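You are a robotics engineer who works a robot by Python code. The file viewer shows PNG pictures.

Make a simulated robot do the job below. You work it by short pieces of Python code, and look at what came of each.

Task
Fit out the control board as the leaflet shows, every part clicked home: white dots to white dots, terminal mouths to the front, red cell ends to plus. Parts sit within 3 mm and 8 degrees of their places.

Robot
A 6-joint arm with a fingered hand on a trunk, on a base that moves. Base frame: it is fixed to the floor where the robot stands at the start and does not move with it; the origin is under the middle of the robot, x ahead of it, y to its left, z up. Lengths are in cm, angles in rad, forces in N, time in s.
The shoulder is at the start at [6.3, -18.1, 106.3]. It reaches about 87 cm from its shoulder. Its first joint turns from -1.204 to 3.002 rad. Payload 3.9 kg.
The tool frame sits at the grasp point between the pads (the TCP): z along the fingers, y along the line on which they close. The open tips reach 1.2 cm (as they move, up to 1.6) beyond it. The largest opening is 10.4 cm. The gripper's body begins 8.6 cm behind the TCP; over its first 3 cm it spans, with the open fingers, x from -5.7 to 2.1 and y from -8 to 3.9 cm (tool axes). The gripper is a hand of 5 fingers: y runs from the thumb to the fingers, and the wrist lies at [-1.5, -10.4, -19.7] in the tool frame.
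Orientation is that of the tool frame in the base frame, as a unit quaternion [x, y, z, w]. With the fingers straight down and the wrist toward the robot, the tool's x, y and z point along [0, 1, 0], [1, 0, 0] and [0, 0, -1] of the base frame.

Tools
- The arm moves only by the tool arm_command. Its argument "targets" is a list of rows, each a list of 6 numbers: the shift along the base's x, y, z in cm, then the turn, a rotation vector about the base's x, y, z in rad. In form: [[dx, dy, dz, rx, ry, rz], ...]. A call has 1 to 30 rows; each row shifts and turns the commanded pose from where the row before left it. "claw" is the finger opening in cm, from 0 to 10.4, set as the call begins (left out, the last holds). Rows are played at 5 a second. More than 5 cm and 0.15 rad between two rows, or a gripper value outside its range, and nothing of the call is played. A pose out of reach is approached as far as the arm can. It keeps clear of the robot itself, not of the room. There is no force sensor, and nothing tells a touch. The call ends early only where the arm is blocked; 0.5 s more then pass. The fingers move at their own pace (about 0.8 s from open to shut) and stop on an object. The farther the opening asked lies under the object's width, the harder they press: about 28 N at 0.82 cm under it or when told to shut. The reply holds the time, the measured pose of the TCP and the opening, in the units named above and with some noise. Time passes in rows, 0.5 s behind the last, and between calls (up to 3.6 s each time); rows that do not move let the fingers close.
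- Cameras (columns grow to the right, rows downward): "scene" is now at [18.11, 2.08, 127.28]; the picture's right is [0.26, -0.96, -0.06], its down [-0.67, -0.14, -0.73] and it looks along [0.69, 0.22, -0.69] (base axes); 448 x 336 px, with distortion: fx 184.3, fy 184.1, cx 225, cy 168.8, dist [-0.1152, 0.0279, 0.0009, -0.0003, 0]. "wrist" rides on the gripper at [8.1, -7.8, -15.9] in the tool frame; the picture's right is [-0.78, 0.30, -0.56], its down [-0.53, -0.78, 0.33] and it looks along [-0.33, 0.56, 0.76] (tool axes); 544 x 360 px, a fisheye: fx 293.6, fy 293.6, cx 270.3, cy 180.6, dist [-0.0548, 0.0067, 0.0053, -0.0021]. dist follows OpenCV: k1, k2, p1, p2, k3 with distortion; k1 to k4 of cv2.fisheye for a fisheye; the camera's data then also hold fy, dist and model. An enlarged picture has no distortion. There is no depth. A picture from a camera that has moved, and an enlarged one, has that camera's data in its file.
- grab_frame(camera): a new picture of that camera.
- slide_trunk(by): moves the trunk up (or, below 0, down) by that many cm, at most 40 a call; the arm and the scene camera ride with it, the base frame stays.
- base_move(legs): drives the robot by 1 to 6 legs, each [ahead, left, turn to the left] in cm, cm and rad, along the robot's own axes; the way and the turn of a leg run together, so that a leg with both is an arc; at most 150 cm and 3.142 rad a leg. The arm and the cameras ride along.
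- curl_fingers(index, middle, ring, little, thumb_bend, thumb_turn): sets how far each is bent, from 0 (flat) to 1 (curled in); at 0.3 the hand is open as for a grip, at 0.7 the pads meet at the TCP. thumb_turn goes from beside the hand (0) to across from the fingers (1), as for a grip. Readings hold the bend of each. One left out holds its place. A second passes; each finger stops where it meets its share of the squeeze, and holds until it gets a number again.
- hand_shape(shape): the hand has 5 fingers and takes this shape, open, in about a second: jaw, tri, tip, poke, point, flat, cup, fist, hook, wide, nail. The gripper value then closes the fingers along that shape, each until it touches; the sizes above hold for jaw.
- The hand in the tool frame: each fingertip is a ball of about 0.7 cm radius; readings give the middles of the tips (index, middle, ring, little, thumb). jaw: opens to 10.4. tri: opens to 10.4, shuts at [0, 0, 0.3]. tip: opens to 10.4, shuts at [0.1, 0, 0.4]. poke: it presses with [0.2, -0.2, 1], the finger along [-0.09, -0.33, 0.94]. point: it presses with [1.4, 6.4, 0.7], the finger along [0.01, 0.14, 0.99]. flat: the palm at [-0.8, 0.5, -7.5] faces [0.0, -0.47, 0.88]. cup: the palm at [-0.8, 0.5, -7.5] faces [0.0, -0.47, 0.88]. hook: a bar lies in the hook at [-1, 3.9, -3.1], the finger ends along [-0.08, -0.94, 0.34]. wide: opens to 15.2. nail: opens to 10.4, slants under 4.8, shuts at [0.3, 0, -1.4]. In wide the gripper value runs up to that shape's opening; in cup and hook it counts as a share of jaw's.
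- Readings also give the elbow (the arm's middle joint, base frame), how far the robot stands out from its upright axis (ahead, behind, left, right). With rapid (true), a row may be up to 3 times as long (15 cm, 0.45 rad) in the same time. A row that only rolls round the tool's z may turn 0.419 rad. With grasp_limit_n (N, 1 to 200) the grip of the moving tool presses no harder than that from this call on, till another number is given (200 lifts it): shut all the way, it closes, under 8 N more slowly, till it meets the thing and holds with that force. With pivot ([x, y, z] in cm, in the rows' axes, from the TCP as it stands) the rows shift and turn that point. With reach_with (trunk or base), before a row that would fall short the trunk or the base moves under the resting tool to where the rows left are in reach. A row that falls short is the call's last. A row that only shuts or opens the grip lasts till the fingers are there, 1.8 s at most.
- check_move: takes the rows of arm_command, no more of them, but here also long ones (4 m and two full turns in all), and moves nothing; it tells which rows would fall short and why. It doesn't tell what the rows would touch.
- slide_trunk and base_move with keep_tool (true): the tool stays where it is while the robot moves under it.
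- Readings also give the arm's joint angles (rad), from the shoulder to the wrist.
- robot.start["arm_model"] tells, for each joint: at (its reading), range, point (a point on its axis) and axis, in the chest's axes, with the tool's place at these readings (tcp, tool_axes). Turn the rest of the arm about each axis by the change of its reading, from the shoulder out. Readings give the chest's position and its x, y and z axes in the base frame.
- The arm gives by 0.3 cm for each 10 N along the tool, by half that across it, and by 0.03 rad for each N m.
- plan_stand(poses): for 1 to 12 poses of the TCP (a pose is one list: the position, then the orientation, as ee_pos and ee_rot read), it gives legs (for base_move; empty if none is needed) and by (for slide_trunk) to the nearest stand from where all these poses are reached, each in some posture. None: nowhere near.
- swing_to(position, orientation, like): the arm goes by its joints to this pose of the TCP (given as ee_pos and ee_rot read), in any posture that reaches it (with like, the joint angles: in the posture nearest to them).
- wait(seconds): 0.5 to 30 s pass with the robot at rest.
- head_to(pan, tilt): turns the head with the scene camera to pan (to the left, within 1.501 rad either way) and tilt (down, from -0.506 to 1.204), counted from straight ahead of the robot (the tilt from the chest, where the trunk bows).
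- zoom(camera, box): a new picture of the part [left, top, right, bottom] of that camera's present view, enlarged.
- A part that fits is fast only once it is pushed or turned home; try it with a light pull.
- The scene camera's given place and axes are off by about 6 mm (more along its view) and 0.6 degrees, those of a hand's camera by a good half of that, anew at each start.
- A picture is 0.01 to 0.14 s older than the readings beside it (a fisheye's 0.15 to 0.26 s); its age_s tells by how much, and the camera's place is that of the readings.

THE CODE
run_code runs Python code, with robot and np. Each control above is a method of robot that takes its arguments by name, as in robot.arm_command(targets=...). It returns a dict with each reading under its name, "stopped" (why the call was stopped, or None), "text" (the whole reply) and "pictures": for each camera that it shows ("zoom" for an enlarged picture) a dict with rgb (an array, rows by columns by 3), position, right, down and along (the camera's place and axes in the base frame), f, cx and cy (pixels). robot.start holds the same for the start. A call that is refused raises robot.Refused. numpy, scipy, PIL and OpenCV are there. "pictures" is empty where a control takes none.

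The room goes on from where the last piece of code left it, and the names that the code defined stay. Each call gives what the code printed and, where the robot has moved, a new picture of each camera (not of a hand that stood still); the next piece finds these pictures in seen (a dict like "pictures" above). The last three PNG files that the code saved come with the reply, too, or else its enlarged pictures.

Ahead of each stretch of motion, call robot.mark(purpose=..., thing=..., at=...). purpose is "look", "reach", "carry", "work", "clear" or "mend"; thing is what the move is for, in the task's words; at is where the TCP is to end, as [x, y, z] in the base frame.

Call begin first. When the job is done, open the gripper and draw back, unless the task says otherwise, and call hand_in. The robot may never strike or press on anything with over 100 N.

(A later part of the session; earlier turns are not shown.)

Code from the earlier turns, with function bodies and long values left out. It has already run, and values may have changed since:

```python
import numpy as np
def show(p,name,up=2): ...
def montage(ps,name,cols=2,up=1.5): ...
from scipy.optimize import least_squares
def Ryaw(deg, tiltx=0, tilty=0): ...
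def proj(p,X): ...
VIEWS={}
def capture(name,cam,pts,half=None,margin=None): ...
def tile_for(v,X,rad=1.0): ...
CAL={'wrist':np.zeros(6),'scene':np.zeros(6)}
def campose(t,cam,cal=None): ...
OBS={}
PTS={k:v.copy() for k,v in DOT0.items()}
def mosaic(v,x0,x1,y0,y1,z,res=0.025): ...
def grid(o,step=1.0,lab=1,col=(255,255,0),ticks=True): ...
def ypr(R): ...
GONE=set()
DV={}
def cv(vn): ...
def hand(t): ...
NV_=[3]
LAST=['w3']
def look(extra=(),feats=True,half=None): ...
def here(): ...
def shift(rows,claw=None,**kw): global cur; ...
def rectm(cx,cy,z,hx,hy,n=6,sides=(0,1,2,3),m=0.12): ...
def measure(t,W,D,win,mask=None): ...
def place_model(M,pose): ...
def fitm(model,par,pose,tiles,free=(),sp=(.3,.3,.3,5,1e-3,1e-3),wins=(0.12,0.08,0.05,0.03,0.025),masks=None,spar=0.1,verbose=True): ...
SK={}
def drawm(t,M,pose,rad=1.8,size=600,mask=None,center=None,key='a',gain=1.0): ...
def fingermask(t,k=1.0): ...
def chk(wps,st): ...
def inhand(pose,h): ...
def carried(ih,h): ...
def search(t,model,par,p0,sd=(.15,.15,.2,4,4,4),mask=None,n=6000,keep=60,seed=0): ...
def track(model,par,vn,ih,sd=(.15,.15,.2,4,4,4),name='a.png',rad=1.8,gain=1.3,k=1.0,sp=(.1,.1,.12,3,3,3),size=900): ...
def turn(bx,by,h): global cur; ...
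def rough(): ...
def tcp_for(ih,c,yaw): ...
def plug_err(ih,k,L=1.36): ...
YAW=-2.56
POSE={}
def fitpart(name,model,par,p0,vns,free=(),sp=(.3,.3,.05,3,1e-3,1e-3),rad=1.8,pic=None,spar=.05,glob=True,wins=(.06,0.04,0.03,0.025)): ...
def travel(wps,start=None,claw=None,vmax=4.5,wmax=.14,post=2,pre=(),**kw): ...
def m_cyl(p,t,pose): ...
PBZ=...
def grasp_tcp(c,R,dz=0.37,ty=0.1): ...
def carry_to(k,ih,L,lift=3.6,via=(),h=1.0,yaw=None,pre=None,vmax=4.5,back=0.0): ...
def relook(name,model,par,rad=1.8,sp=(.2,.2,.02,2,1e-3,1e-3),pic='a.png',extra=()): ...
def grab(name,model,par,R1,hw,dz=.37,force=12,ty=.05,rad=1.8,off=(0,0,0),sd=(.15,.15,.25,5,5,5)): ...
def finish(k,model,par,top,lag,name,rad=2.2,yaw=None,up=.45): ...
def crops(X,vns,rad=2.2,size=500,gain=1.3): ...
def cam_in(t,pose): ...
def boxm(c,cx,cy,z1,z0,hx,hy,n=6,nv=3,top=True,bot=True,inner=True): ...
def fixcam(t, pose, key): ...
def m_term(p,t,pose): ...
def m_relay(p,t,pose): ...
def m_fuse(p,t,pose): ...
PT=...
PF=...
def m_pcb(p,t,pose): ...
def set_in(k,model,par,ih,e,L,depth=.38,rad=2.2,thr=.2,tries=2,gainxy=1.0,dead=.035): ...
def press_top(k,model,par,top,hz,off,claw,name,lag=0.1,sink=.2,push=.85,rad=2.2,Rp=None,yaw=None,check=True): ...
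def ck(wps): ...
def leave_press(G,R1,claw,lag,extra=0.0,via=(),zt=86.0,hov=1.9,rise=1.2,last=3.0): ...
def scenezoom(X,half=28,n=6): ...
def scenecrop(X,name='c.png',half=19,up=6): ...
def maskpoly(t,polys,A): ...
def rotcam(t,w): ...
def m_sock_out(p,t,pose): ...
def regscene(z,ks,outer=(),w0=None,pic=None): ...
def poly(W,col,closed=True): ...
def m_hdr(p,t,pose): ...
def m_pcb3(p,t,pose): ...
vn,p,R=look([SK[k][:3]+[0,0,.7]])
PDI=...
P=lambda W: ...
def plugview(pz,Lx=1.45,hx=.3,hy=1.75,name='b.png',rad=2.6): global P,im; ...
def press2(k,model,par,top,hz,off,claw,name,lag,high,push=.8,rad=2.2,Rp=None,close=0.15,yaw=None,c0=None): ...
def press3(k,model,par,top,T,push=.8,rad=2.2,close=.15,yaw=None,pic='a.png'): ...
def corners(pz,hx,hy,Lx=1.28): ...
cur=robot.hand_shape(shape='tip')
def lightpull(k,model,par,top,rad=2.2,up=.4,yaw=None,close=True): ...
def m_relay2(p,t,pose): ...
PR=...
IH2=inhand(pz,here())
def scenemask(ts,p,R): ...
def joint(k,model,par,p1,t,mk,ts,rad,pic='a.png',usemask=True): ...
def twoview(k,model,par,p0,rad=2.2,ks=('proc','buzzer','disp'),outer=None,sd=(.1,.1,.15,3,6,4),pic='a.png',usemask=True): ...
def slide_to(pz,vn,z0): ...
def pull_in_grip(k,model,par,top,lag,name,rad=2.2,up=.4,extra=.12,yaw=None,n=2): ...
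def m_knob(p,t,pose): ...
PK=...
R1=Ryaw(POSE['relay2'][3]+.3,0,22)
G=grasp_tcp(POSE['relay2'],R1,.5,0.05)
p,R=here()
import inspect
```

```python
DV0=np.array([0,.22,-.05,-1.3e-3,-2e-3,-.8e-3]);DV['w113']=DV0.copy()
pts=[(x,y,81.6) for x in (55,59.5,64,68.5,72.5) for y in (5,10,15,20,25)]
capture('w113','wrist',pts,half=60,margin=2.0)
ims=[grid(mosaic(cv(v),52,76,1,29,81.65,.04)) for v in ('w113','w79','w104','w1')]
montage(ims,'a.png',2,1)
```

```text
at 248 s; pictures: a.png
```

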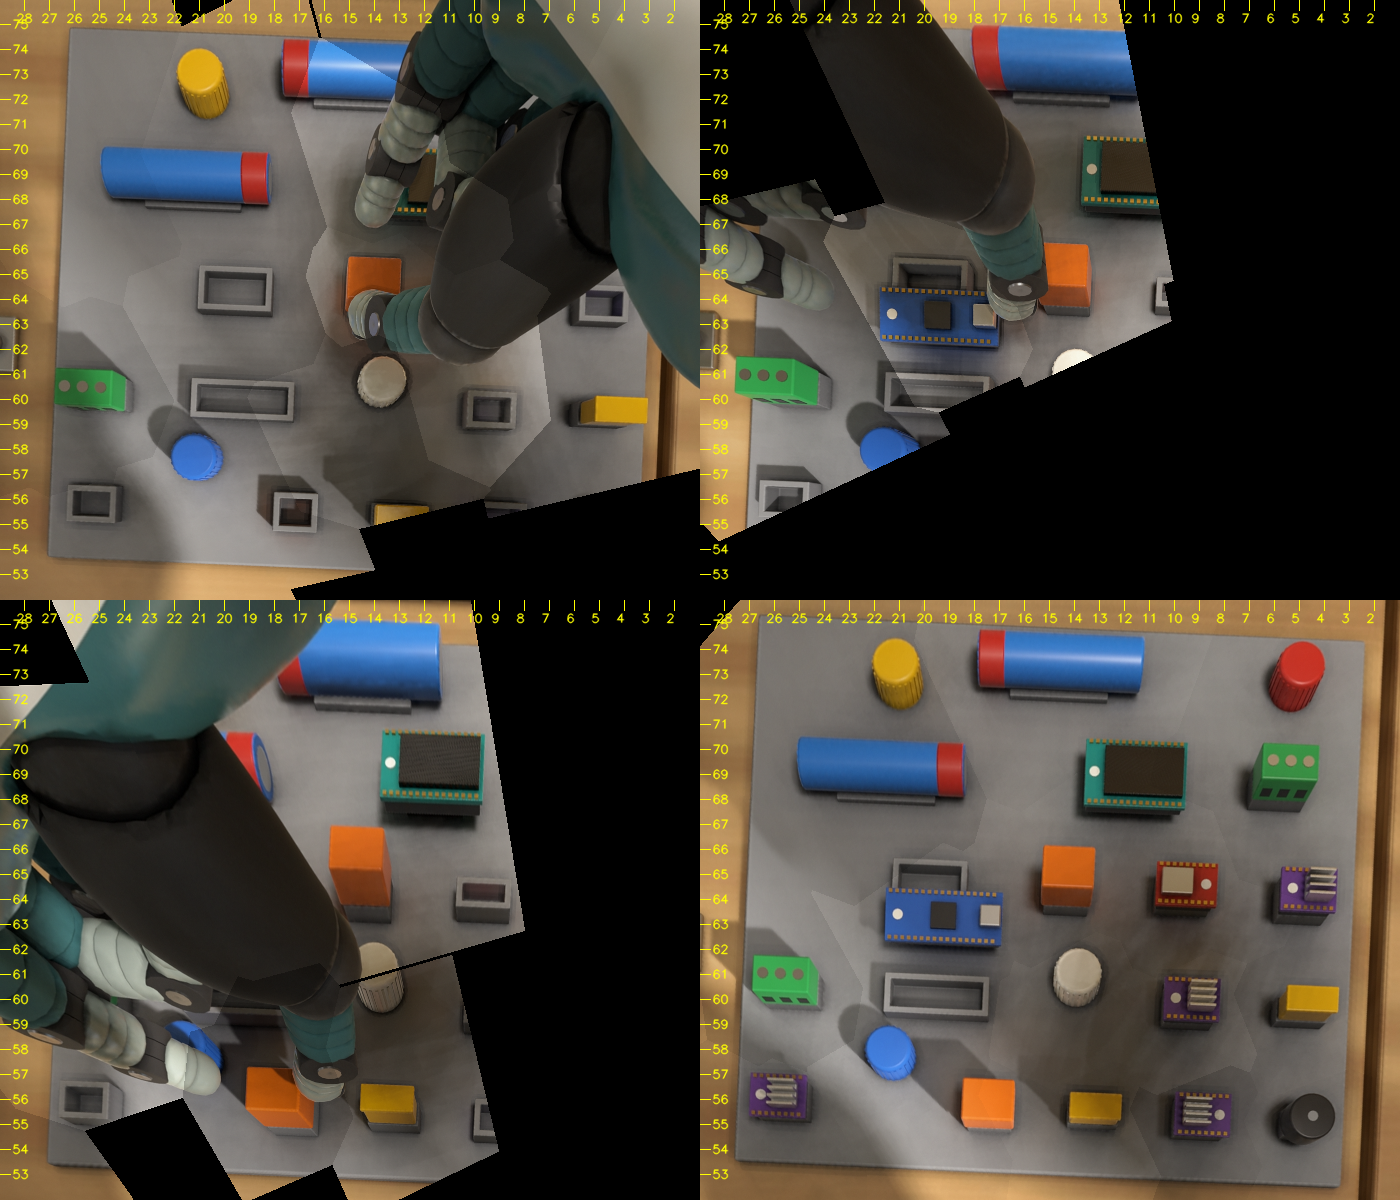

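```python
def m_nest(p,t,pose):
    c=fixcam(t,pose,'nest%.0f%.0f'%(pose[0],pose[1]))
    return rectm(0,0,0,p['hx'],p['hy'],6)+rectm(0,0,0,p['hx']-p['w'],p['hy']-p['w'],5)
NEST={}
def nestfit(k,xy,hx,hy,vns,free=('hx','hy','w'),zs=.03):
    p0=np.r_[xy,81.65,-2.8,0,0];tl=[tile_for(cv(v),p0[:3],hy+.3) for v in vns];tl=[t for t in tl if t is not None]
    par=dict(hx=hx,hy=hy,w=.25)
    p0,sc=search(tl[0],m_nest,par,p0,(.15,.15,.01,1,.01,.01),n=2000)
    print(k,'%.2f'%sc,end=' ');pz,par=fitm(m_nest,par,p0,tl,free,(.3,.3,zs,1,1e-3,1e-3),wins=(.1,.06,.04,.03));NEST[k]=(pz,par)
    return [drawm(t,m_nest(par,t,pz),pz,hy+.8,350,gain=1.3) for t in tl]
ims=nestfit('long',(60.1,19.5),.8,2.05,['w1','w2','w16','w33'],zs=.1)
ims+=nestfit('A',(55.95,25.3),.75,1.05,['w104','w105','w79'])
ims+=nestfit('C',(59.6,9.5),.75,1.05,['w52','w53','w60'])
ims+=nestfit('Ra',(64,9.7),.75,1.05,['w104','w105'])
montage(ims,'a.png',4,1)
```

```text
long 1.08 pose [60.257 19.55  81.578] [-2.6  0.   0. ] sd [0.003 0.002 0.007] [0.1 0.  0. ] {'hx': 0.793, 'hy': 2.09, 'w': 0.238} used 173/176 inl 1.00
A 0.78 pose [56.026 25.678 81.61 ] [-2.4 -0.  -0. ] sd [0.004 0.008 0.009] [0.2 0.  0. ] {'hx': 0.738, 'hy': 0.986, 'w': 0.236} used 118/132 inl 1.00
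C 0.22 pose [59.78   9.498 81.651] [-2.5  0.  -0. ] sd [0.096 0.014 0.03 ] [0.4 0.  0. ] {'hx': 0.748, 'hy': 1.055, 'w': 0.234} used 13/44 inl 0.85
Ra 0.53 pose [64.171  9.658 81.646] [-2.9  0.   0. ] sd [0.027 0.002 0.028] [0.3 0.  0. ] {'hx': 0.706, 'hy': 1.084, 'w': 0.233} used 69/88 inl 0.99
at 248 s; pictures: a.png
```

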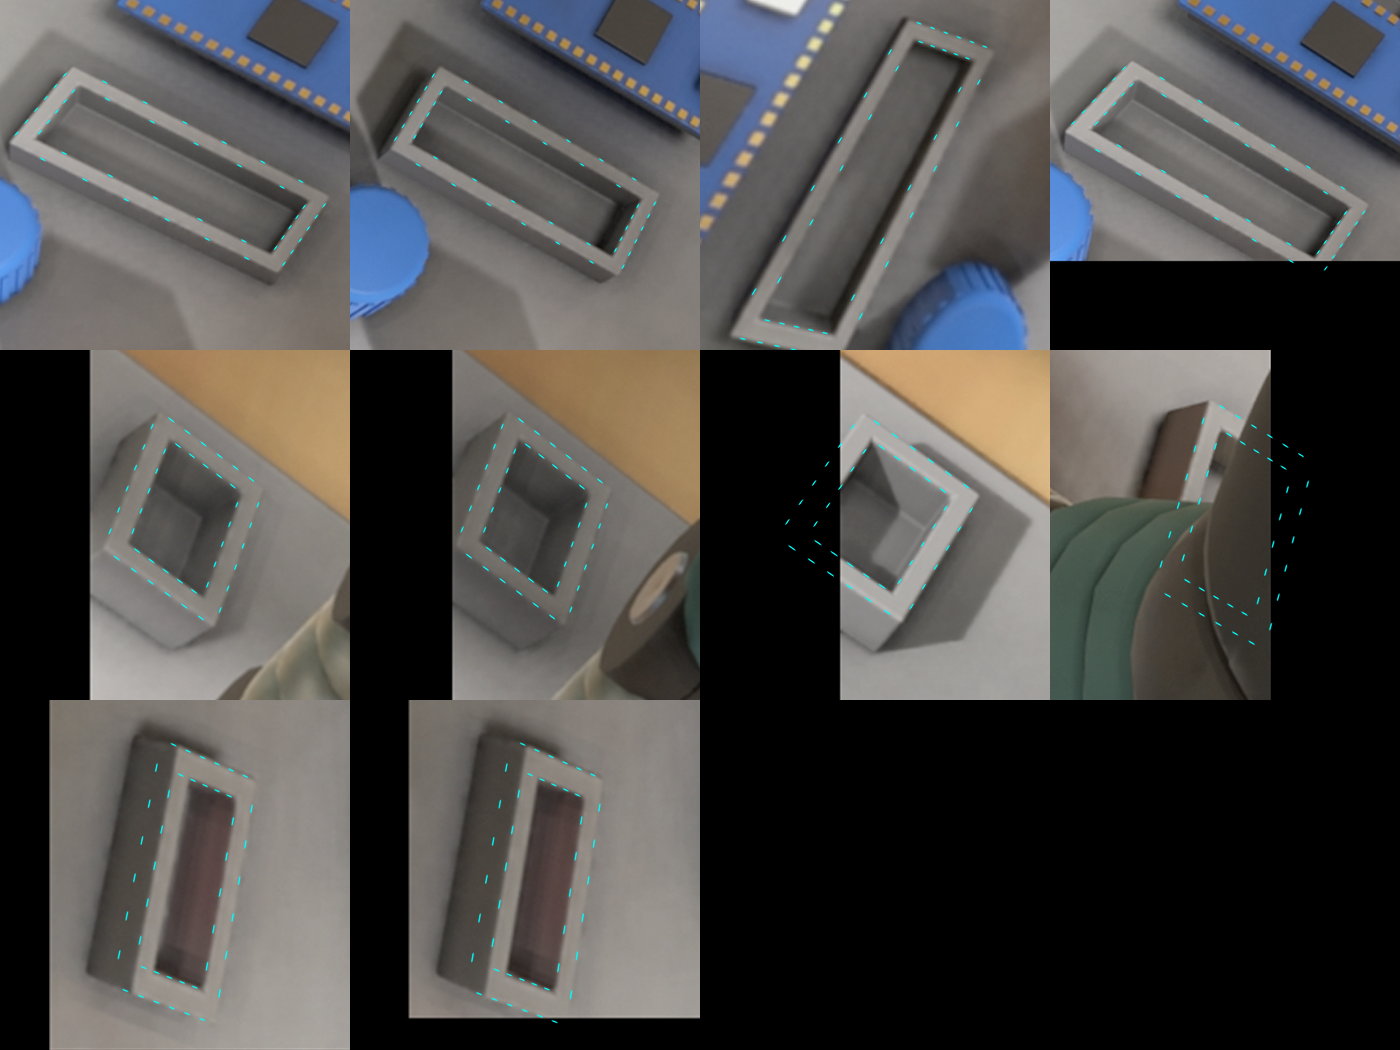

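```python
del NEST['C'],NEST['Ra']
MOD=dict(relay2=(m_relay2,PR),fuse1=(m_fuse,PF),fuse2=(m_fuse,PF),buzzer=(m_cyl,PBZ),term1=(m_term,PT),term2=(m_term,PT),kwhite=(m_knob,PK),disp=(m_pcb,PDI))
def matobjs(skip=()):
    o={k:(m,p,POSE[k]) for k,(m,p) in MOD.items() if k not in GONE and k not in skip}
    o.update({'n'+k:(m_nest,par,pz) for k,(pz,par) in NEST.items()});return o
def regobj(vn,objs,pic=None,win0=.35,minsc=.45,usefeat=True,verbose=True):
    """register a wrist view on fixed objects (edges) and on dots"""
    v=cv(vn);base=VIEWS[vn]['tiles'][0];items=[];rough=[]
    for k,(m,par,pose) in objs.items():
        t=tile_for(v,pose[:3],1.5)
        if t is None: continue
        mk=fingermask(t);p1,sc=search(t,m,par,pose,(win0/2,win0/2,.005,.3,.01,.01),mk,n=800,keep=20)
        if sc>minsc: items.append((k,m,par,pose,t,mk));rough.append((pose[:3],p1[:3]))
        if verbose>1:print('  ',k,'%.2f'%sc,(p1-pose)[:2].round(2))
    if len(items)<2: print('too few objects');return
    def cam(t,d):
        o,R=campose(base,'wrist',CAL['wrist']+d);q=dict(t);q.update(position=o,right=R[:,0],down=R[:,1],along=R[:,2]);return q
    d=DV[vn].copy();sg=np.r_[[.15]*3,[.002]*3]
    def r0(d): return np.r_[np.concatenate([(proj(cam(it[4],d),a)[0]-proj(it[4],b)[0])/it[4]['f']/8e-4 for it,(a,b) in zip(items,rough)]),(d-DV0)/sg]
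    d=least_squares(r0,d,loss='cauchy',f_scale=2,x_scale=sg).x
    for win in(.07,.04,.03):
        WD=[place_model(m(par,cam(t,d),pose),pose) for k,m,par,pose,t,mk in items]
        ms=[measure(cam(it[4],d),*wd,win,it[5]) for it,wd in zip(items,WD)]
        def rs(d): return [((proj(cam(it[4],d),wd[0])-m_[0])*m_[1]).sum(1)*m_[2]/it[4]['f']/1.2e-3 for it,wd,m_ in zip(items,WD,ms)]
        d=least_squares(lambda d:np.r_[np.concatenate(rs(d)),(d-DV0)/sg],d,loss='cauchy',f_scale=1,x_scale=sg).x
    DV[vn]=d;p,R=hand(cv(vn)['full'])
    if verbose:print(vn,'dv',d[:3].round(2),(d[3:]*1e3).round(1),' '.join('%s %.2f'%(it[0],np.median(np.abs(r[m_[2]>0]))*1.2e-3*20) for it,r,m_ in zip(items,rs(d),ms)),'| tcp',p.round(3),ypr(R))
    if pic:
        ims=[drawm(cam(t,d),m(par,cam(t,d),pose),pose,2.3,350,mask=mk,gain=1.3) for k,m,par,pose,t,mk in items];montage(ims,pic,4,1)
    return p,R
print(POSE['kwhite'])
regobj('w113',matobjs(('disp',)),'a.png',verbose=2)
```

```text
[6.09081144e+01 1.39033934e+01 8.22611456e+01 1.96894969e-03
 2.93754006e-05 1.99079081e-05]
   relay2 0.73 [-0.26 -0.17]
   fuse1 0.70 [-0.07 -0.18]
   fuse2 1.06 [-0.18 -0.06]
   term1 0.98 [-0.23 -0.32]
   term2 0.08 [ 0.32 -0.29]
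   kwhite 1.25 [-0.18 -0.17]
   nlong 1.06 [-0.22 -0.23]
   nA 1.14 [-0.18 -0.32]
w113 dv [-0.09 -0.08 -0.2 ] [ 0.2 -1.   0.7] relay2 0.01 fuse1 0.01 fuse2 0.01 term1 0.01 kwhite 0.02 nlong 0.00 nA 0.01 | tcp [64.489 14.395 84.756] [-2.58 -0.83 22.11]
at 248 s; pictures: a.png
```

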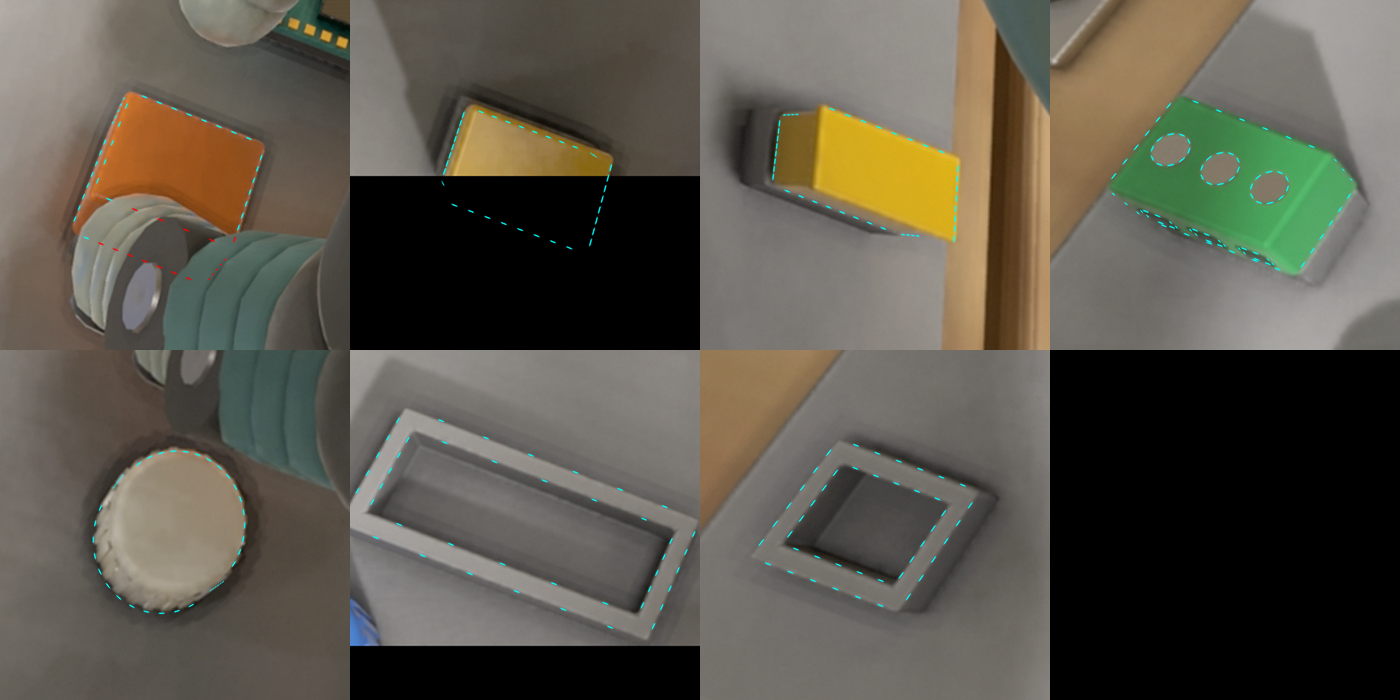

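```python
def nestfit(k,xy,hx,hy,vns,free=('hx','hy','w'),zs=.002):
    p0=np.r_[xy,81.6,-2.6,0,0];tl=[tile_for(cv(v),p0[:3],hy+.3) for v in vns];tl=[t for t in tl if t is not None]
    par=dict(hx=hx,hy=hy,w=.237)
    p0,sc=search(tl[0],m_nest,par,p0,(.15,.15,.001,1,.01,.01),n=2000)
    print(k,'%.2f'%sc,end=' ');pz,par=fitm(m_nest,par,p0,tl,free,(.3,.3,zs,1,1e-3,1e-3),wins=(.1,.06,.04,.03));NEST[k]=(pz,par)
    return [drawm(t,m_nest(par,t,pz),pz,hy+.8,350,gain=1.3) for t in tl]
ims=nestfit('Di',(64.65,19.75),.9,1.45,['w113'])
ims+=nestfit('R1',(55.6,17.35),.75,.88,['w113'])
ims+=nestfit('C',(59.75,9.5),.74,.99,['w113'])
ims+=nestfit('D',(64.0,5.05),.74,.99,['w113'])
for nm,xy in(('kblue',(57.6,21.3)),('kyellow',(72.5,21.0)),('kred',(72.2,5.6))):
    vs=['w1','w2']+(['w113'] if nm!='kred' else ['w52'])
    pz,par=fitpart(nm,m_knob,PK,np.r_[xy,82.26,0,0,0],vs,sp=(.3,.3,.1,1e-3,1e-3,1e-3));MOD[nm]=(m_knob,PK)
    for v in vs:
        t=tile_for(cv(v),pz[:3],1.8)
        if t is not None: ims.append(drawm(t,m_knob(PK,t,pz),pz,1.8,350,gain=1.3))
montage(ims,'a.png',4,1)
```

```text
Di 1.01 pose [64.764 19.835 81.6  ] [-2.5 -0.   0. ] sd [0.003 0.003 0.002] [0.2 0.  0. ] {'hx': 0.889, 'hy': 1.487, 'w': 0.232} used 44/44 inl 1.00
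R1 1.14 pose [55.691 17.4   81.6  ] [-2.4 -0.   0. ] sd [0.002 0.002 0.002] [0.2 0.  0. ] {'hx': 0.776, 'hy': 0.898, 'w': 0.253} used 44/44 inl 0.98
C 1.06 pose [59.822  9.424 81.6  ] [-2.6 -0.  -0. ] sd [0.003 0.003 0.002] [0.3 0.  0. ] {'hx': 0.743, 'hy': 0.994, 'w': 0.238} used 44/44 inl 0.98
D 1.02 pose [64.129  4.85  81.6  ] [-2.3  0.  -0. ] sd [0.004 0.004 0.002] [0.3 0.  0. ] {'hx': 0.737, 'hy': 0.992, 'w': 0.234} used 39/44 inl 1.00
kblue pose [57.9   21.386 82.214] [-0.1  0.   0. ] sd [0.003 0.002 0.011] [0. 0. 0.] {} used 113/120 inl 0.81
kyellow pose [73.088 21.117 82.222] [ 0.3  0.  -0. ] sd [0.01  0.003 0.013] [0. 0. 0.] {} used 118/120 inl 0.88
kred pose [72.942  5.123 82.271] [-0.7 -0.  -0. ] sd [0.015 0.008 0.019] [0. 0. 0.] {} used 106/120 inl 0.81
at 248 s; pictures: a.png
```

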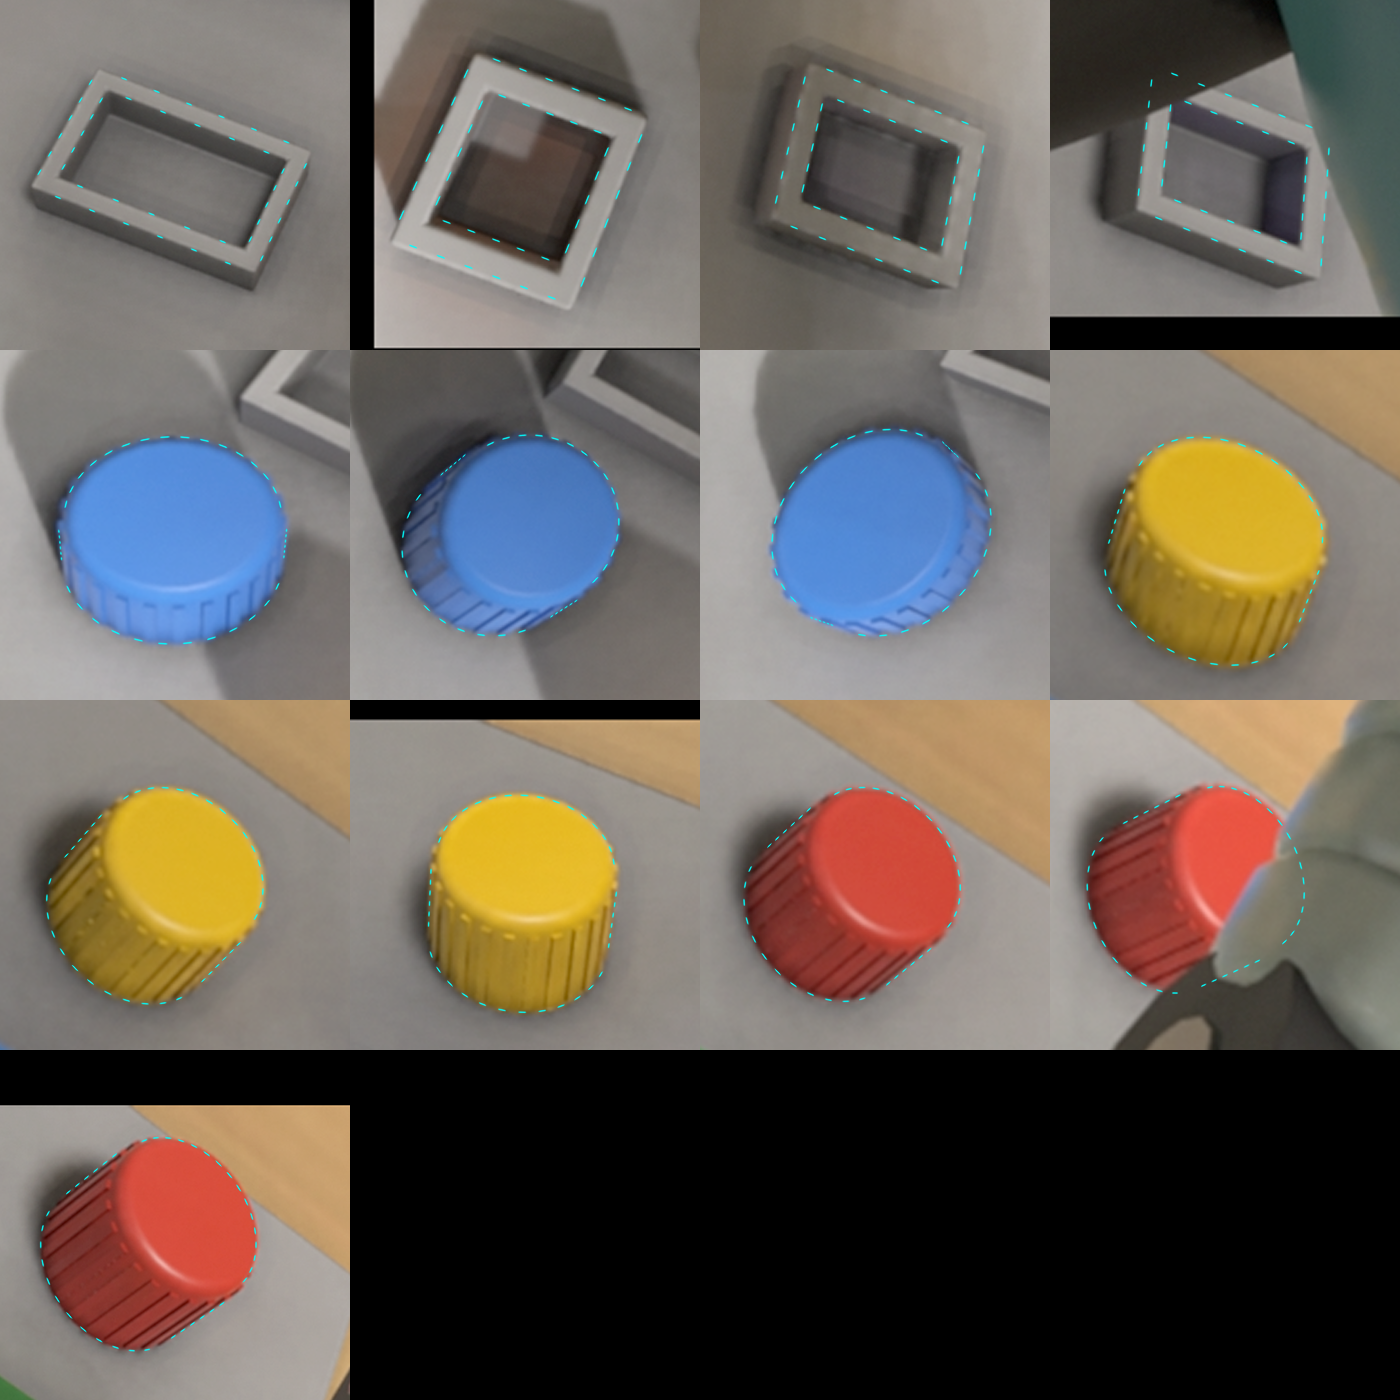

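```python
GONE|={'sc1','sc2','disp_','buzzer_'}
look_board=look
SKIP=set()
def look(extra=(),feats=True,half=None,pic=None):
    if cur['ee_pos'][1]>29: 
        return look_board(extra,feats,half)
    NV_[0]+=1;vn='w%d'%NV_[0];objs=matobjs(SKIP|{'disp'})
    capture(vn,'wrist',list(extra),half=half,margin=2.0);capture(vn,'wrist',[o[2][:3] for o in objs.values()],half=60,margin=1.8)
    DV[vn]=DV[LAST[0]].copy();r=regobj(vn,objs,pic,win0=.45);LAST[0]=vn;p,R=hand(cv(vn)['full']);return vn,p,R
SKIP={'relay2'}
R1=Ryaw(-2.7,0,22)
G=grasp_tcp(POSE['relay2'][:3],R1,.5,.05);print(G,here()[0])
robot.mark(purpose='reach',thing='second relay',at=G.tolist())
IH=grab('relay2',m_relay2,PR,R1,.78,dz=.5,force=25,rad=2.0)
```

```text
[64.47010705 14.27262852 82.77198806] [64.48850268 14.39510702 84.75603767]
t 249.2 ee [64.41, 14.61, 82.89] [-2.66 -1.19 22.32] w 2.27 tips [-0.05, 1.78, 0.47] [-0.06, -1.84, 0.32]
w114 dv [-0.09 -0.04  0.03] [-1.4 -1.8 -2.2] fuse1 0.01 fuse2 0.01 term1 0.01 kwhite 0.02 kblue 0.01 kyellow 0.01 nlong 0.01 nA 0.01 nDi 0.00 nR1 0.01 nC 0.01 | tcp [64.443 14.356 82.727] [-2.34 -1.23 21.96]
  part in tool [-0.01  0.08  0.03] gap index 0.22 thumb 0.39
  off [-0.03  0.08 -0.05]
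  still? score 0.89 best 1.01 shift [ 0.02 -0.01  0.    0.52  0.85  0.47]
t 250.5 ee [64.41, 14.61, 82.9] [-2.66 -1.19 22.32] w 1.09 tips [0.13, 1.17, 0.34] [0.02, -1.31, 0.21]
w115 dv [-0.07 -0.05  0.04] [-1.1 -1.7 -2.2] fuse1 0.01 fuse2 0.01 term1 0.01 kwhite 0.02 kblue 0.01 kyellow 0.01 nlong 0.01 nA 0.01 nDi 0.00 nR1 0.00 nC 0.01 nD 0.01 | tcp [64.455 14.339 82.738] [-2.32 -1.25 21.94]
  search [64.35 14.38 83.68 -1.14 -0.88 10.38] 0.771
pose [64.287 14.396 83.827] [-1.7 -1.1  9.6] sd [0.016 0.005 0.035] [0.2 0.2 0.5] {} used 34/52 inl 0.74
  in hand [ 0.453 -0.164 -0.992] moved [ 0.275 -0.248 -0.556] [ 9.4 -1.4  2.4]
at 251 s; pictures: scene, wrist, a.png
```

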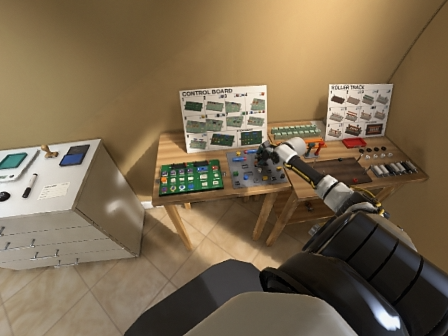

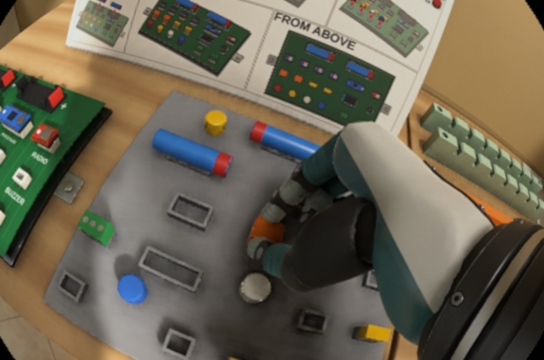

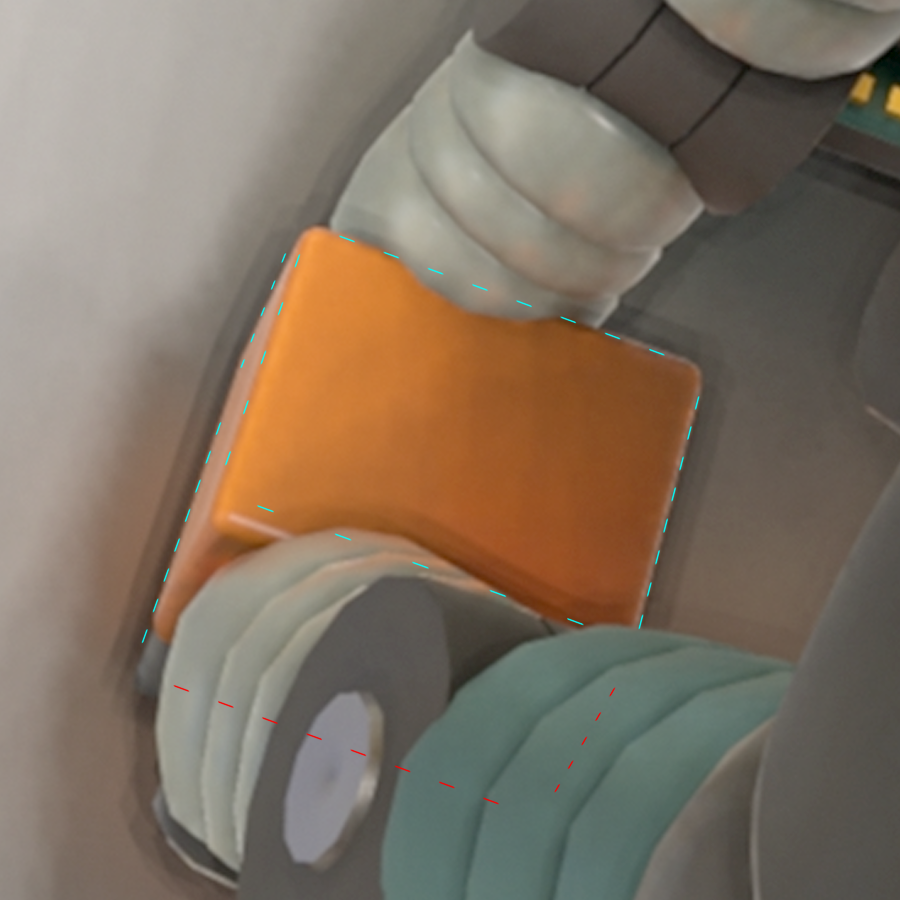

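```python
P0=POSE['relay2'];ims=[]
for v in('w114','w115'):
    t=tile_for(cv(v),P0[:3],2);ims.append(drawm(t,m_relay2(PR,t,P0),P0,2.0,700,gain=1.4))
montage(ims,'a.png',2,1)
ts=scenezoom(P0[:3]) ; print(type(ts))
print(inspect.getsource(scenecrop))
scenecrop(P0[:3],'c.png')
```

```text
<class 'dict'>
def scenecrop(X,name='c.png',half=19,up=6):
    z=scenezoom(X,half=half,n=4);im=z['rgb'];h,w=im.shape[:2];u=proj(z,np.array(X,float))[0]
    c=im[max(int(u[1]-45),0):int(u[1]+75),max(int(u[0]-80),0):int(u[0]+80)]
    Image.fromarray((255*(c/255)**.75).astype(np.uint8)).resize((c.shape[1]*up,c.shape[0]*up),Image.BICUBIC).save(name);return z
at 251 s; pictures: a.png, c.png
```

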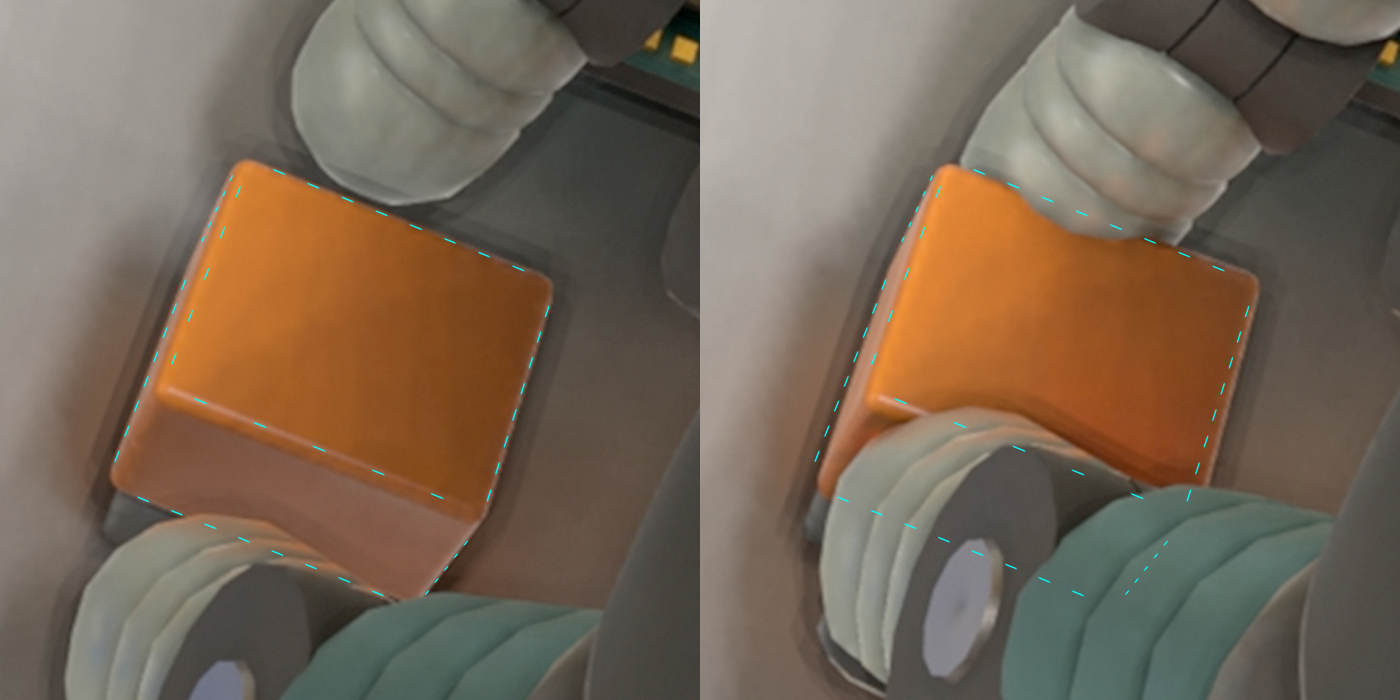

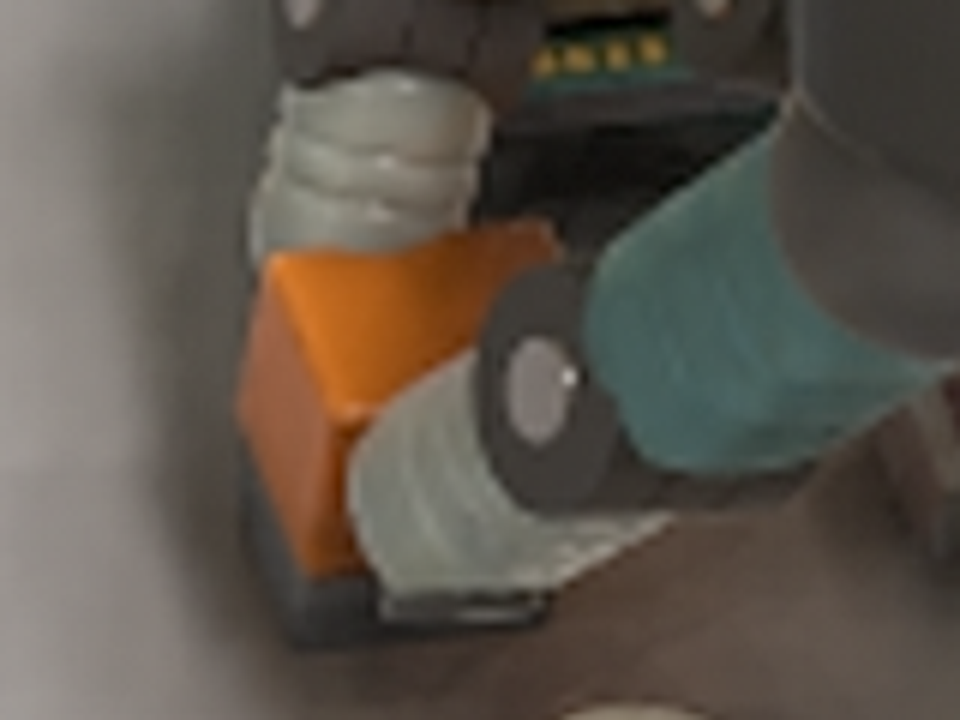

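```python
IH0=inhand(POSE['relay2'],hand(cv('w114')['full']))
pz,IH=track(m_relay2,PR,'w115',IH0,sd=(.05,.05,.01,1.5,1,1),sp=(.05,.05,.01,1.5,.7,.7),rad=2.0,name=None);Z0=IH[0][2]
L=2.13;tp,tR=tcp_for(IH,SK['R2'][:3]+[0,0,L+.7],YAW);print(tp,ypr(tR))
robot.mark(purpose='carry',thing='second relay',at=tp.tolist())
carry_to('R2',IH,L,lift=3.4,h=.7)
vn,p,R=look([carried(IH,(tp,tR))[:3],SK['R2'][:3]])
pz,IH2=track(m_relay2,PR,vn,IH,sd=(.08,.08,.08,3,3,3),sp=(.1,.1,.05,3,2,2),rad=2.4);e,_=plug_err(IH2,'R2',L)
```

```text
search [ 6.450e+01  1.433e+01  8.321e+01 -1.280e+00 -6.000e-02 -1.000e-02] 0.71
pose [64.507 14.321 83.214] [-0.7  0.5 -0.3] sd [0.007 0.003 0.01 ] [0.2 0.2 0.6] {} used 28/52 inl 0.86
  in hand [ 0.163  0.055 -0.447] moved [-0.015 -0.028 -0.011] [ 0.6  0.5 -2.2]
[61.80195302 53.21523616 85.0326812 ] [-4.15 -1.66 21.44]
Traceback (most recent call last):
  File "code206", line 5, in <module>
    carry_to('R2',IH,L,lift=3.4,h=.7)
    ~~~~~~~~^^^^^^^^^^^^^^^^^^^^^^^^^
  File "code90", line 22, in carry_to
    travel(wps,vmax=vmax)
    ~~~~~~^^^^^^^^^^^^^^^
  File "code67", line 5, in travel
    if 'every row' not in ck or len(rows)>30: raise RuntimeError('%d rows: %s'%(len(rows),ck))
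                                              ^^^^^^^^^^^^^^^^^^^^^^^^^^^^^^^^^^^^^^^^^^^^^^^^
RuntimeError: 17 rows: would fall short: row 14 (row 14: the arm would meet the robot's body; short by 0.7 cm and 0.0 rad; the last pose is in reach with the trunk moved by 5.0 cm; with reach_with the robot looks for a place from which the rows are in reach)
fingertips at the last pose, as now bent (base frame): [[62.9, 53.6, 84.9], [61.2, 50.7, 89.7], [60.6, 48.9, 90.0], [60.4, 47.7, 90.1], [60.4, 53.6, 85.1]]
at 251 s; pictures: scene, wrist
```

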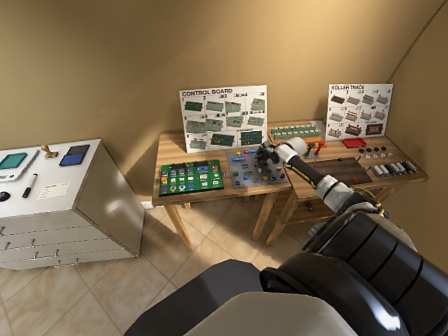

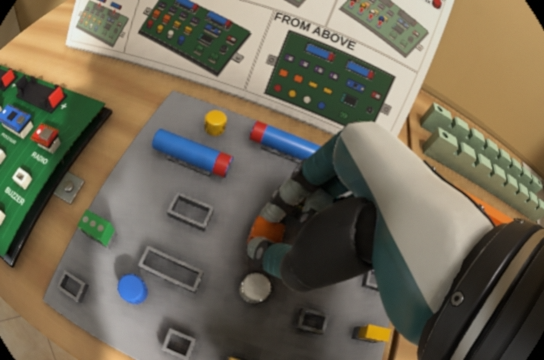

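```python
st=(2.05,42.46,24.0)
for z in (86.2,85.8,85.5,85.0,84.3,83.3):
    print(z,[chk([(np.r_[62,40,86],tR),(np.r_[tp[0]+dx,tp[1]+dy,z],tR)],st)[:30] for dx,dy in((0,-2.5),(0,0),(.3,.3),(-.3,.3))])
print(ypr(Ryaw(-2.3,0,22)), ypr(tR))
for a in (-4.5,-2.5):
  for b in(-1.7,0):
    print(a,b,[chk([(np.r_[62,40,86],tR),(np.r_[tp[0],tp[1],z],Ryaw(a,b,21.4))],st)[:20] for z in (86.2,85.8,85.5,85,84.3)])
```

```text
86.2 ['ok', ' row 5 (row 5: the arm would m', 'ok', ' row 5 (row 5: the arm would m']
85.8 ['ok', ' row 5 (row 5: the arm would m', 'ok', ' row 5 (row 5: the arm would m']
85.5 ['ok', ' row 5 (row 5: the arm would m', 'ok', ' row 5 (row 5: the arm would m']
85.0 ['ok', ' row 5 (row 5: the arm would m', 'ok', ' row 5 (row 5: the arm would m']
84.3 ['ok', ' row 5 (row 5: the arm would m', 'ok', ' row 5 (row 5: the arm would m']
83.3 ['ok', 'ok', 'ok', ' row 5 (row 5: the arm would m']
[-2.13 -0.86 21.98] [-4.15 -1.66 21.44]
-4.5 -1.7 [' row 5 (row 5: the a', ' row 5 (row 5: the a', ' row 5 (row 5: the a', ' row 5 (row 5: the a', ' row 5 (row 5: the a']
-4.5 0 [' row 5 (row 5: the a', ' row 5 (row 5: the a', ' row 5 (row 5: the a', ' row 5 (row 5: the a', ' row 5 (row 5: the a']
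-2.5 -1.7 [' row 5 (row 5: the a', ' row 5 (row 5: the a', ' row 5 (row 5: the a', ' row 5 (row 5: the a', ' row 5 (row 5: the a']
-2.5 0 ['ok', 'ok', 'ok', 'ok', 'ok']
at 251 s; pictures: scene, wrist
```

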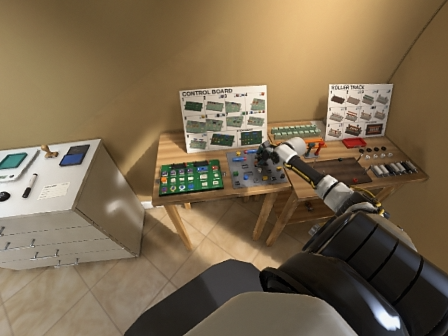

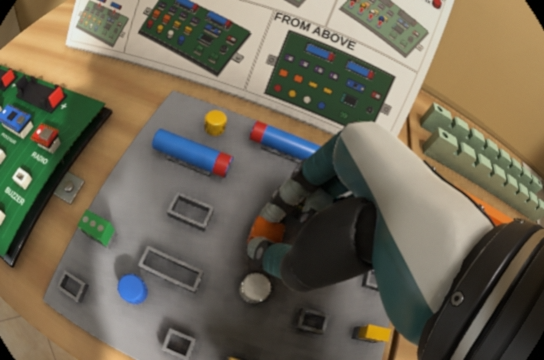

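```python
def okp(c,R,h,zs,via=None,dxy=((0,0),)):
    st=(2.05,42.46,h);mid=(np.r_[64,32,86],R)
    return all(chk([mid]+[(np.r_[c[0]+dx,c[1]+dy,z],R) for z in zs],st)=='ok' for dx,dy in dxy)
for h in(25,26,27,28,29):
    print('h',h,'R2',okp(tp,tR,h,(86,84),dxy=((-.3,.3),)))
    for lean in(-10,-5,0,5,10,15):
        R=Ryaw(-2.6,0,lean)
        print('   lean',lean,{k:int(okp(c,R,h,zs,dxy=d)) for k,c,zs,d in(('f1',POSE['fuse1'],(85.3,82.2),((-.2,-.2),)),('f2',POSE['fuse2'],(85.3,82.2),((-.2,-.2),)),('F1',SK['F1'],(85.5,83),((-.3,.3),)),('F2',SK['F2'],(85.5,83),((-.3,.3),)))})
```

```text
h 25 R2 True
   lean -10 {'f1': 1, 'f2': 1, 'F1': 0, 'F2': 0}
   lean -5 {'f1': 1, 'f2': 0, 'F1': 0, 'F2': 1}
   lean 0 {'f1': 0, 'f2': 0, 'F1': 0, 'F2': 1}
   lean 5 {'f1': 0, 'f2': 0, 'F1': 0, 'F2': 1}
   lean 10 {'f1': 0, 'f2': 0, 'F1': 1, 'F2': 1}
   lean 15 {'f1': 0, 'f2': 0, 'F1': 1, 'F2': 1}
h 26 R2 True
   lean -10 {'f1': 1, 'f2': 0, 'F1': 0, 'F2': 1}
   lean -5 {'f1': 1, 'f2': 0, 'F1': 0, 'F2': 1}
   lean 0 {'f1': 0, 'f2': 0, 'F1': 0, 'F2': 1}
   lean 5 {'f1': 0, 'f2': 0, 'F1': 1, 'F2': 1}
   lean 10 {'f1': 0, 'f2': 0, 'F1': 1, 'F2': 1}
   lean 15 {'f1': 0, 'f2': 0, 'F1': 1, 'F2': 1}
h 27 R2 True
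   lean -10 {'f1': 1, 'f2': 0, 'F1': 0, 'F2': 1}
   lean -5 {'f1': 0, 'f2': 0, 'F1': 0, 'F2': 1}
   lean 0 {'f1': 0, 'f2': 0, 'F1': 1, 'F2': 1}
   lean 5 {'f1': 0, 'f2': 0, 'F1': 1, 'F2': 1}
   lean 10 {'f1': 0, 'f2': 0, 'F1': 1, 'F2': 1}
   lean 15 {'f1': 0, 'f2': 0, 'F1': 1, 'F2': 1}
h 28 R2 True
   lean -10 {'f1': 0, 'f2': 0, 'F1': 0, 'F2': 1}
   lean -5 {'f1': 0, 'f2': 0, 'F1': 1, 'F2': 1}
   lean 0 {'f1': 0, 'f2': 0, 'F1': 1, 'F2': 1}
   lean 5 {'f1': 0, 'f2': 0, 'F1': 1, 'F2': 1}
   lean 10 {'f1': 0, 'f2': 0, 'F1': 1, 'F2': 1}
   lean 15 {'f1': 0, 'f2': 0, 'F1': 1, 'F2': 1}
h 29 R2 True
   lean -10 {'f1': 0, 'f2': 0, 'F1': 1, 'F2': 1}
   lean -5 {'f1': 0, 'f2': 0, 'F1': 1, 'F2': 1}
   lean 0 {'f1': 0, 'f2': 0, 'F1': 1, 'F2': 1}
   lean 5 {'f1': 0, 'f2': 0, 'F1': 1, 'F2': 1}
   lean 10 {'f1': 0, 'f2': 0, 'F1': 1, 'F2': 1}
   lean 15 {'f1': 0, 'f2': 0, 'F1': 1, 'F2': 1}
at 251 s; pictures: scene, wrist
```

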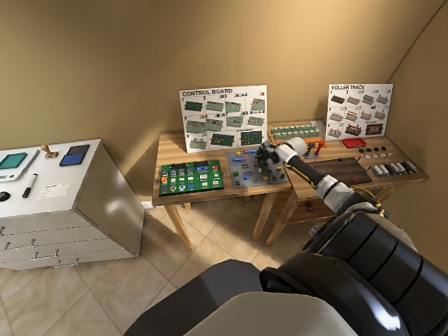

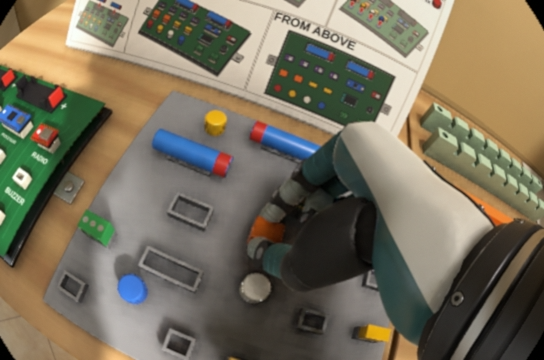

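```python
picks={k:POSE[k][:3] for k in('fuse1','fuse2','buzzer','disp','term1','term2','kred','kyellow','kwhite','kblue')};picks['cell1']=np.r_[68.7,21.6,82];picks['cell2']=np.r_[73,14.7,82]
socks={k:SK[k][:3] for k in('F1','F2','disp','buzzer','T1','T2')}
socks={'s'+k:v for k,v in socks.items()};socks.update(K1=(58,57.15),K2=(57.85,53.35),K3=(57.7,49.6),K4=(57.5,45.8),H1=(70.1,50.5),H2=(69.6,40))
def okq(c,R,h,zs):
    st=(2.05,42.46,h);Rm=Ryaw(min(max(ypr(R)[0],-60),60),0,0);mid=(np.r_[66,30,87],Rm)
    return chk([mid]+[(np.r_[c[0],c[1],z],R) for z in zs],st)=='ok'
for h in(21,24,27,30):
    for yaw in(-2.6,45,87.4):
        R=Ryaw(yaw)
        print(h,yaw,'NOT:',[k for k,c in picks.items() if not okq(c,R,h,(85.3,82))],[k for k,c in socks.items() if not okq(c,R,h,(86,83))])
```

```text
21 -2.6 NOT: ['buzzer'] ['sF1', 'sF2', 'K1', 'K2', 'K3', 'K4']
21 45 NOT: ['kred', 'cell2'] ['K1', 'K2']
21 87.4 NOT: ['disp', 'term2', 'kred', 'kyellow', 'cell1', 'cell2'] ['H1', 'H2']
24 -2.6 NOT: ['buzzer'] ['sF1', 'K1', 'K2', 'K3', 'K4']
24 45 NOT: ['fuse1', 'buzzer', 'kred'] ['K1']
24 87.4 NOT: ['disp', 'term2', 'kred', 'kyellow', 'cell1', 'cell2'] ['H1']
27 -2.6 NOT: ['fuse1', 'fuse2', 'buzzer'] ['K1', 'K2', 'K3', 'K4']
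27 45 NOT: ['fuse1', 'buzzer', 'kred'] []
27 87.4 NOT: ['disp', 'term2', 'kred', 'kyellow', 'cell1', 'cell2'] ['H1']
30 -2.6 NOT: ['fuse1', 'fuse2', 'buzzer'] ['K1', 'K2', 'K3']
30 45 NOT: ['fuse1', 'fuse2', 'buzzer', 'kred'] []
30 87.4 NOT: ['disp', 'term2', 'kred', 'kyellow', 'cell2'] []
at 251 s; pictures: scene, wrist
```

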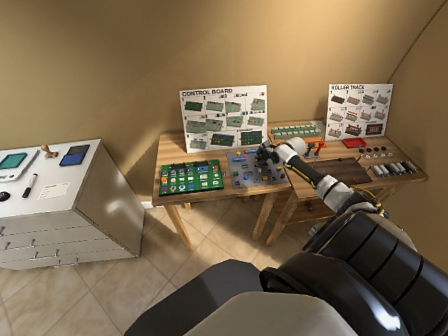

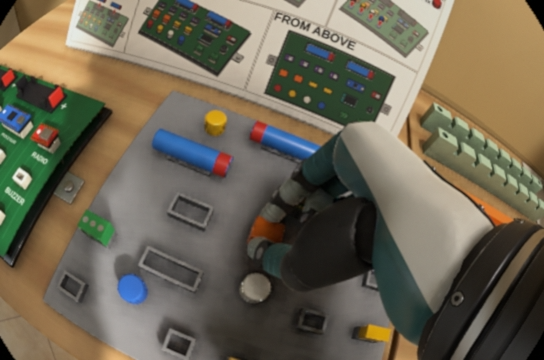

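```python
robot.mark(purpose='carry',thing='second relay',at=tp.tolist())
shift([[0,0,.5],[0,0,1.0],[0,0,1.7],[0,0,0]])
turn(2.05,42.46,27.0)
SKIP=set();vn,p,R=look([carried(IH,rough())[:3]],pic='b.png')
pz,IH2=track(m_relay2,PR,vn,IH,sd=(.06,.06,.05,2,2,2),sp=(.1,.1,.05,3,2,2),rad=2.4)
```

```text
t 251.6 ee [64.24, 14.3, 86.15] [-2.64 -1.26 22.24] w 1.06 tips [0.14, 1.11, 0.38] [0.02, -1.31, 0.21]
base None [1.71, 42.36, 0.47] 26.9 ee [65.84, 17.81, 86.09] t 252.3 []
w116 dv [ 0.26  0.34 -0.19] [-0.1  1.5  3.8] fuse2 0.01 term1 0.01 kwhite 0.02 kblue 0.01 kyellow 0.01 nlong 0.01 nA 0.01 nDi 0.00 nR1 0.01 nC 0.00 nD 0.00 | tcp [65.656 17.272 86.021] [ 0.18 -0.24 21.95]
  search [65.72 17.25 86.48  2.62  0.71 -0.56] 0.716
pose [65.734 17.242 86.447] [ 2.7  1.1 -1.4] sd [0.014 0.004 0.029] [0.2 0.2 0.7] {} used 31/52 inl 0.97
  in hand [ 0.131  0.08  -0.406] moved [-0.032  0.024  0.041] [-0.7  0.6 -1.1]
at 252 s; pictures: scene, wrist, b.png, a.png
```

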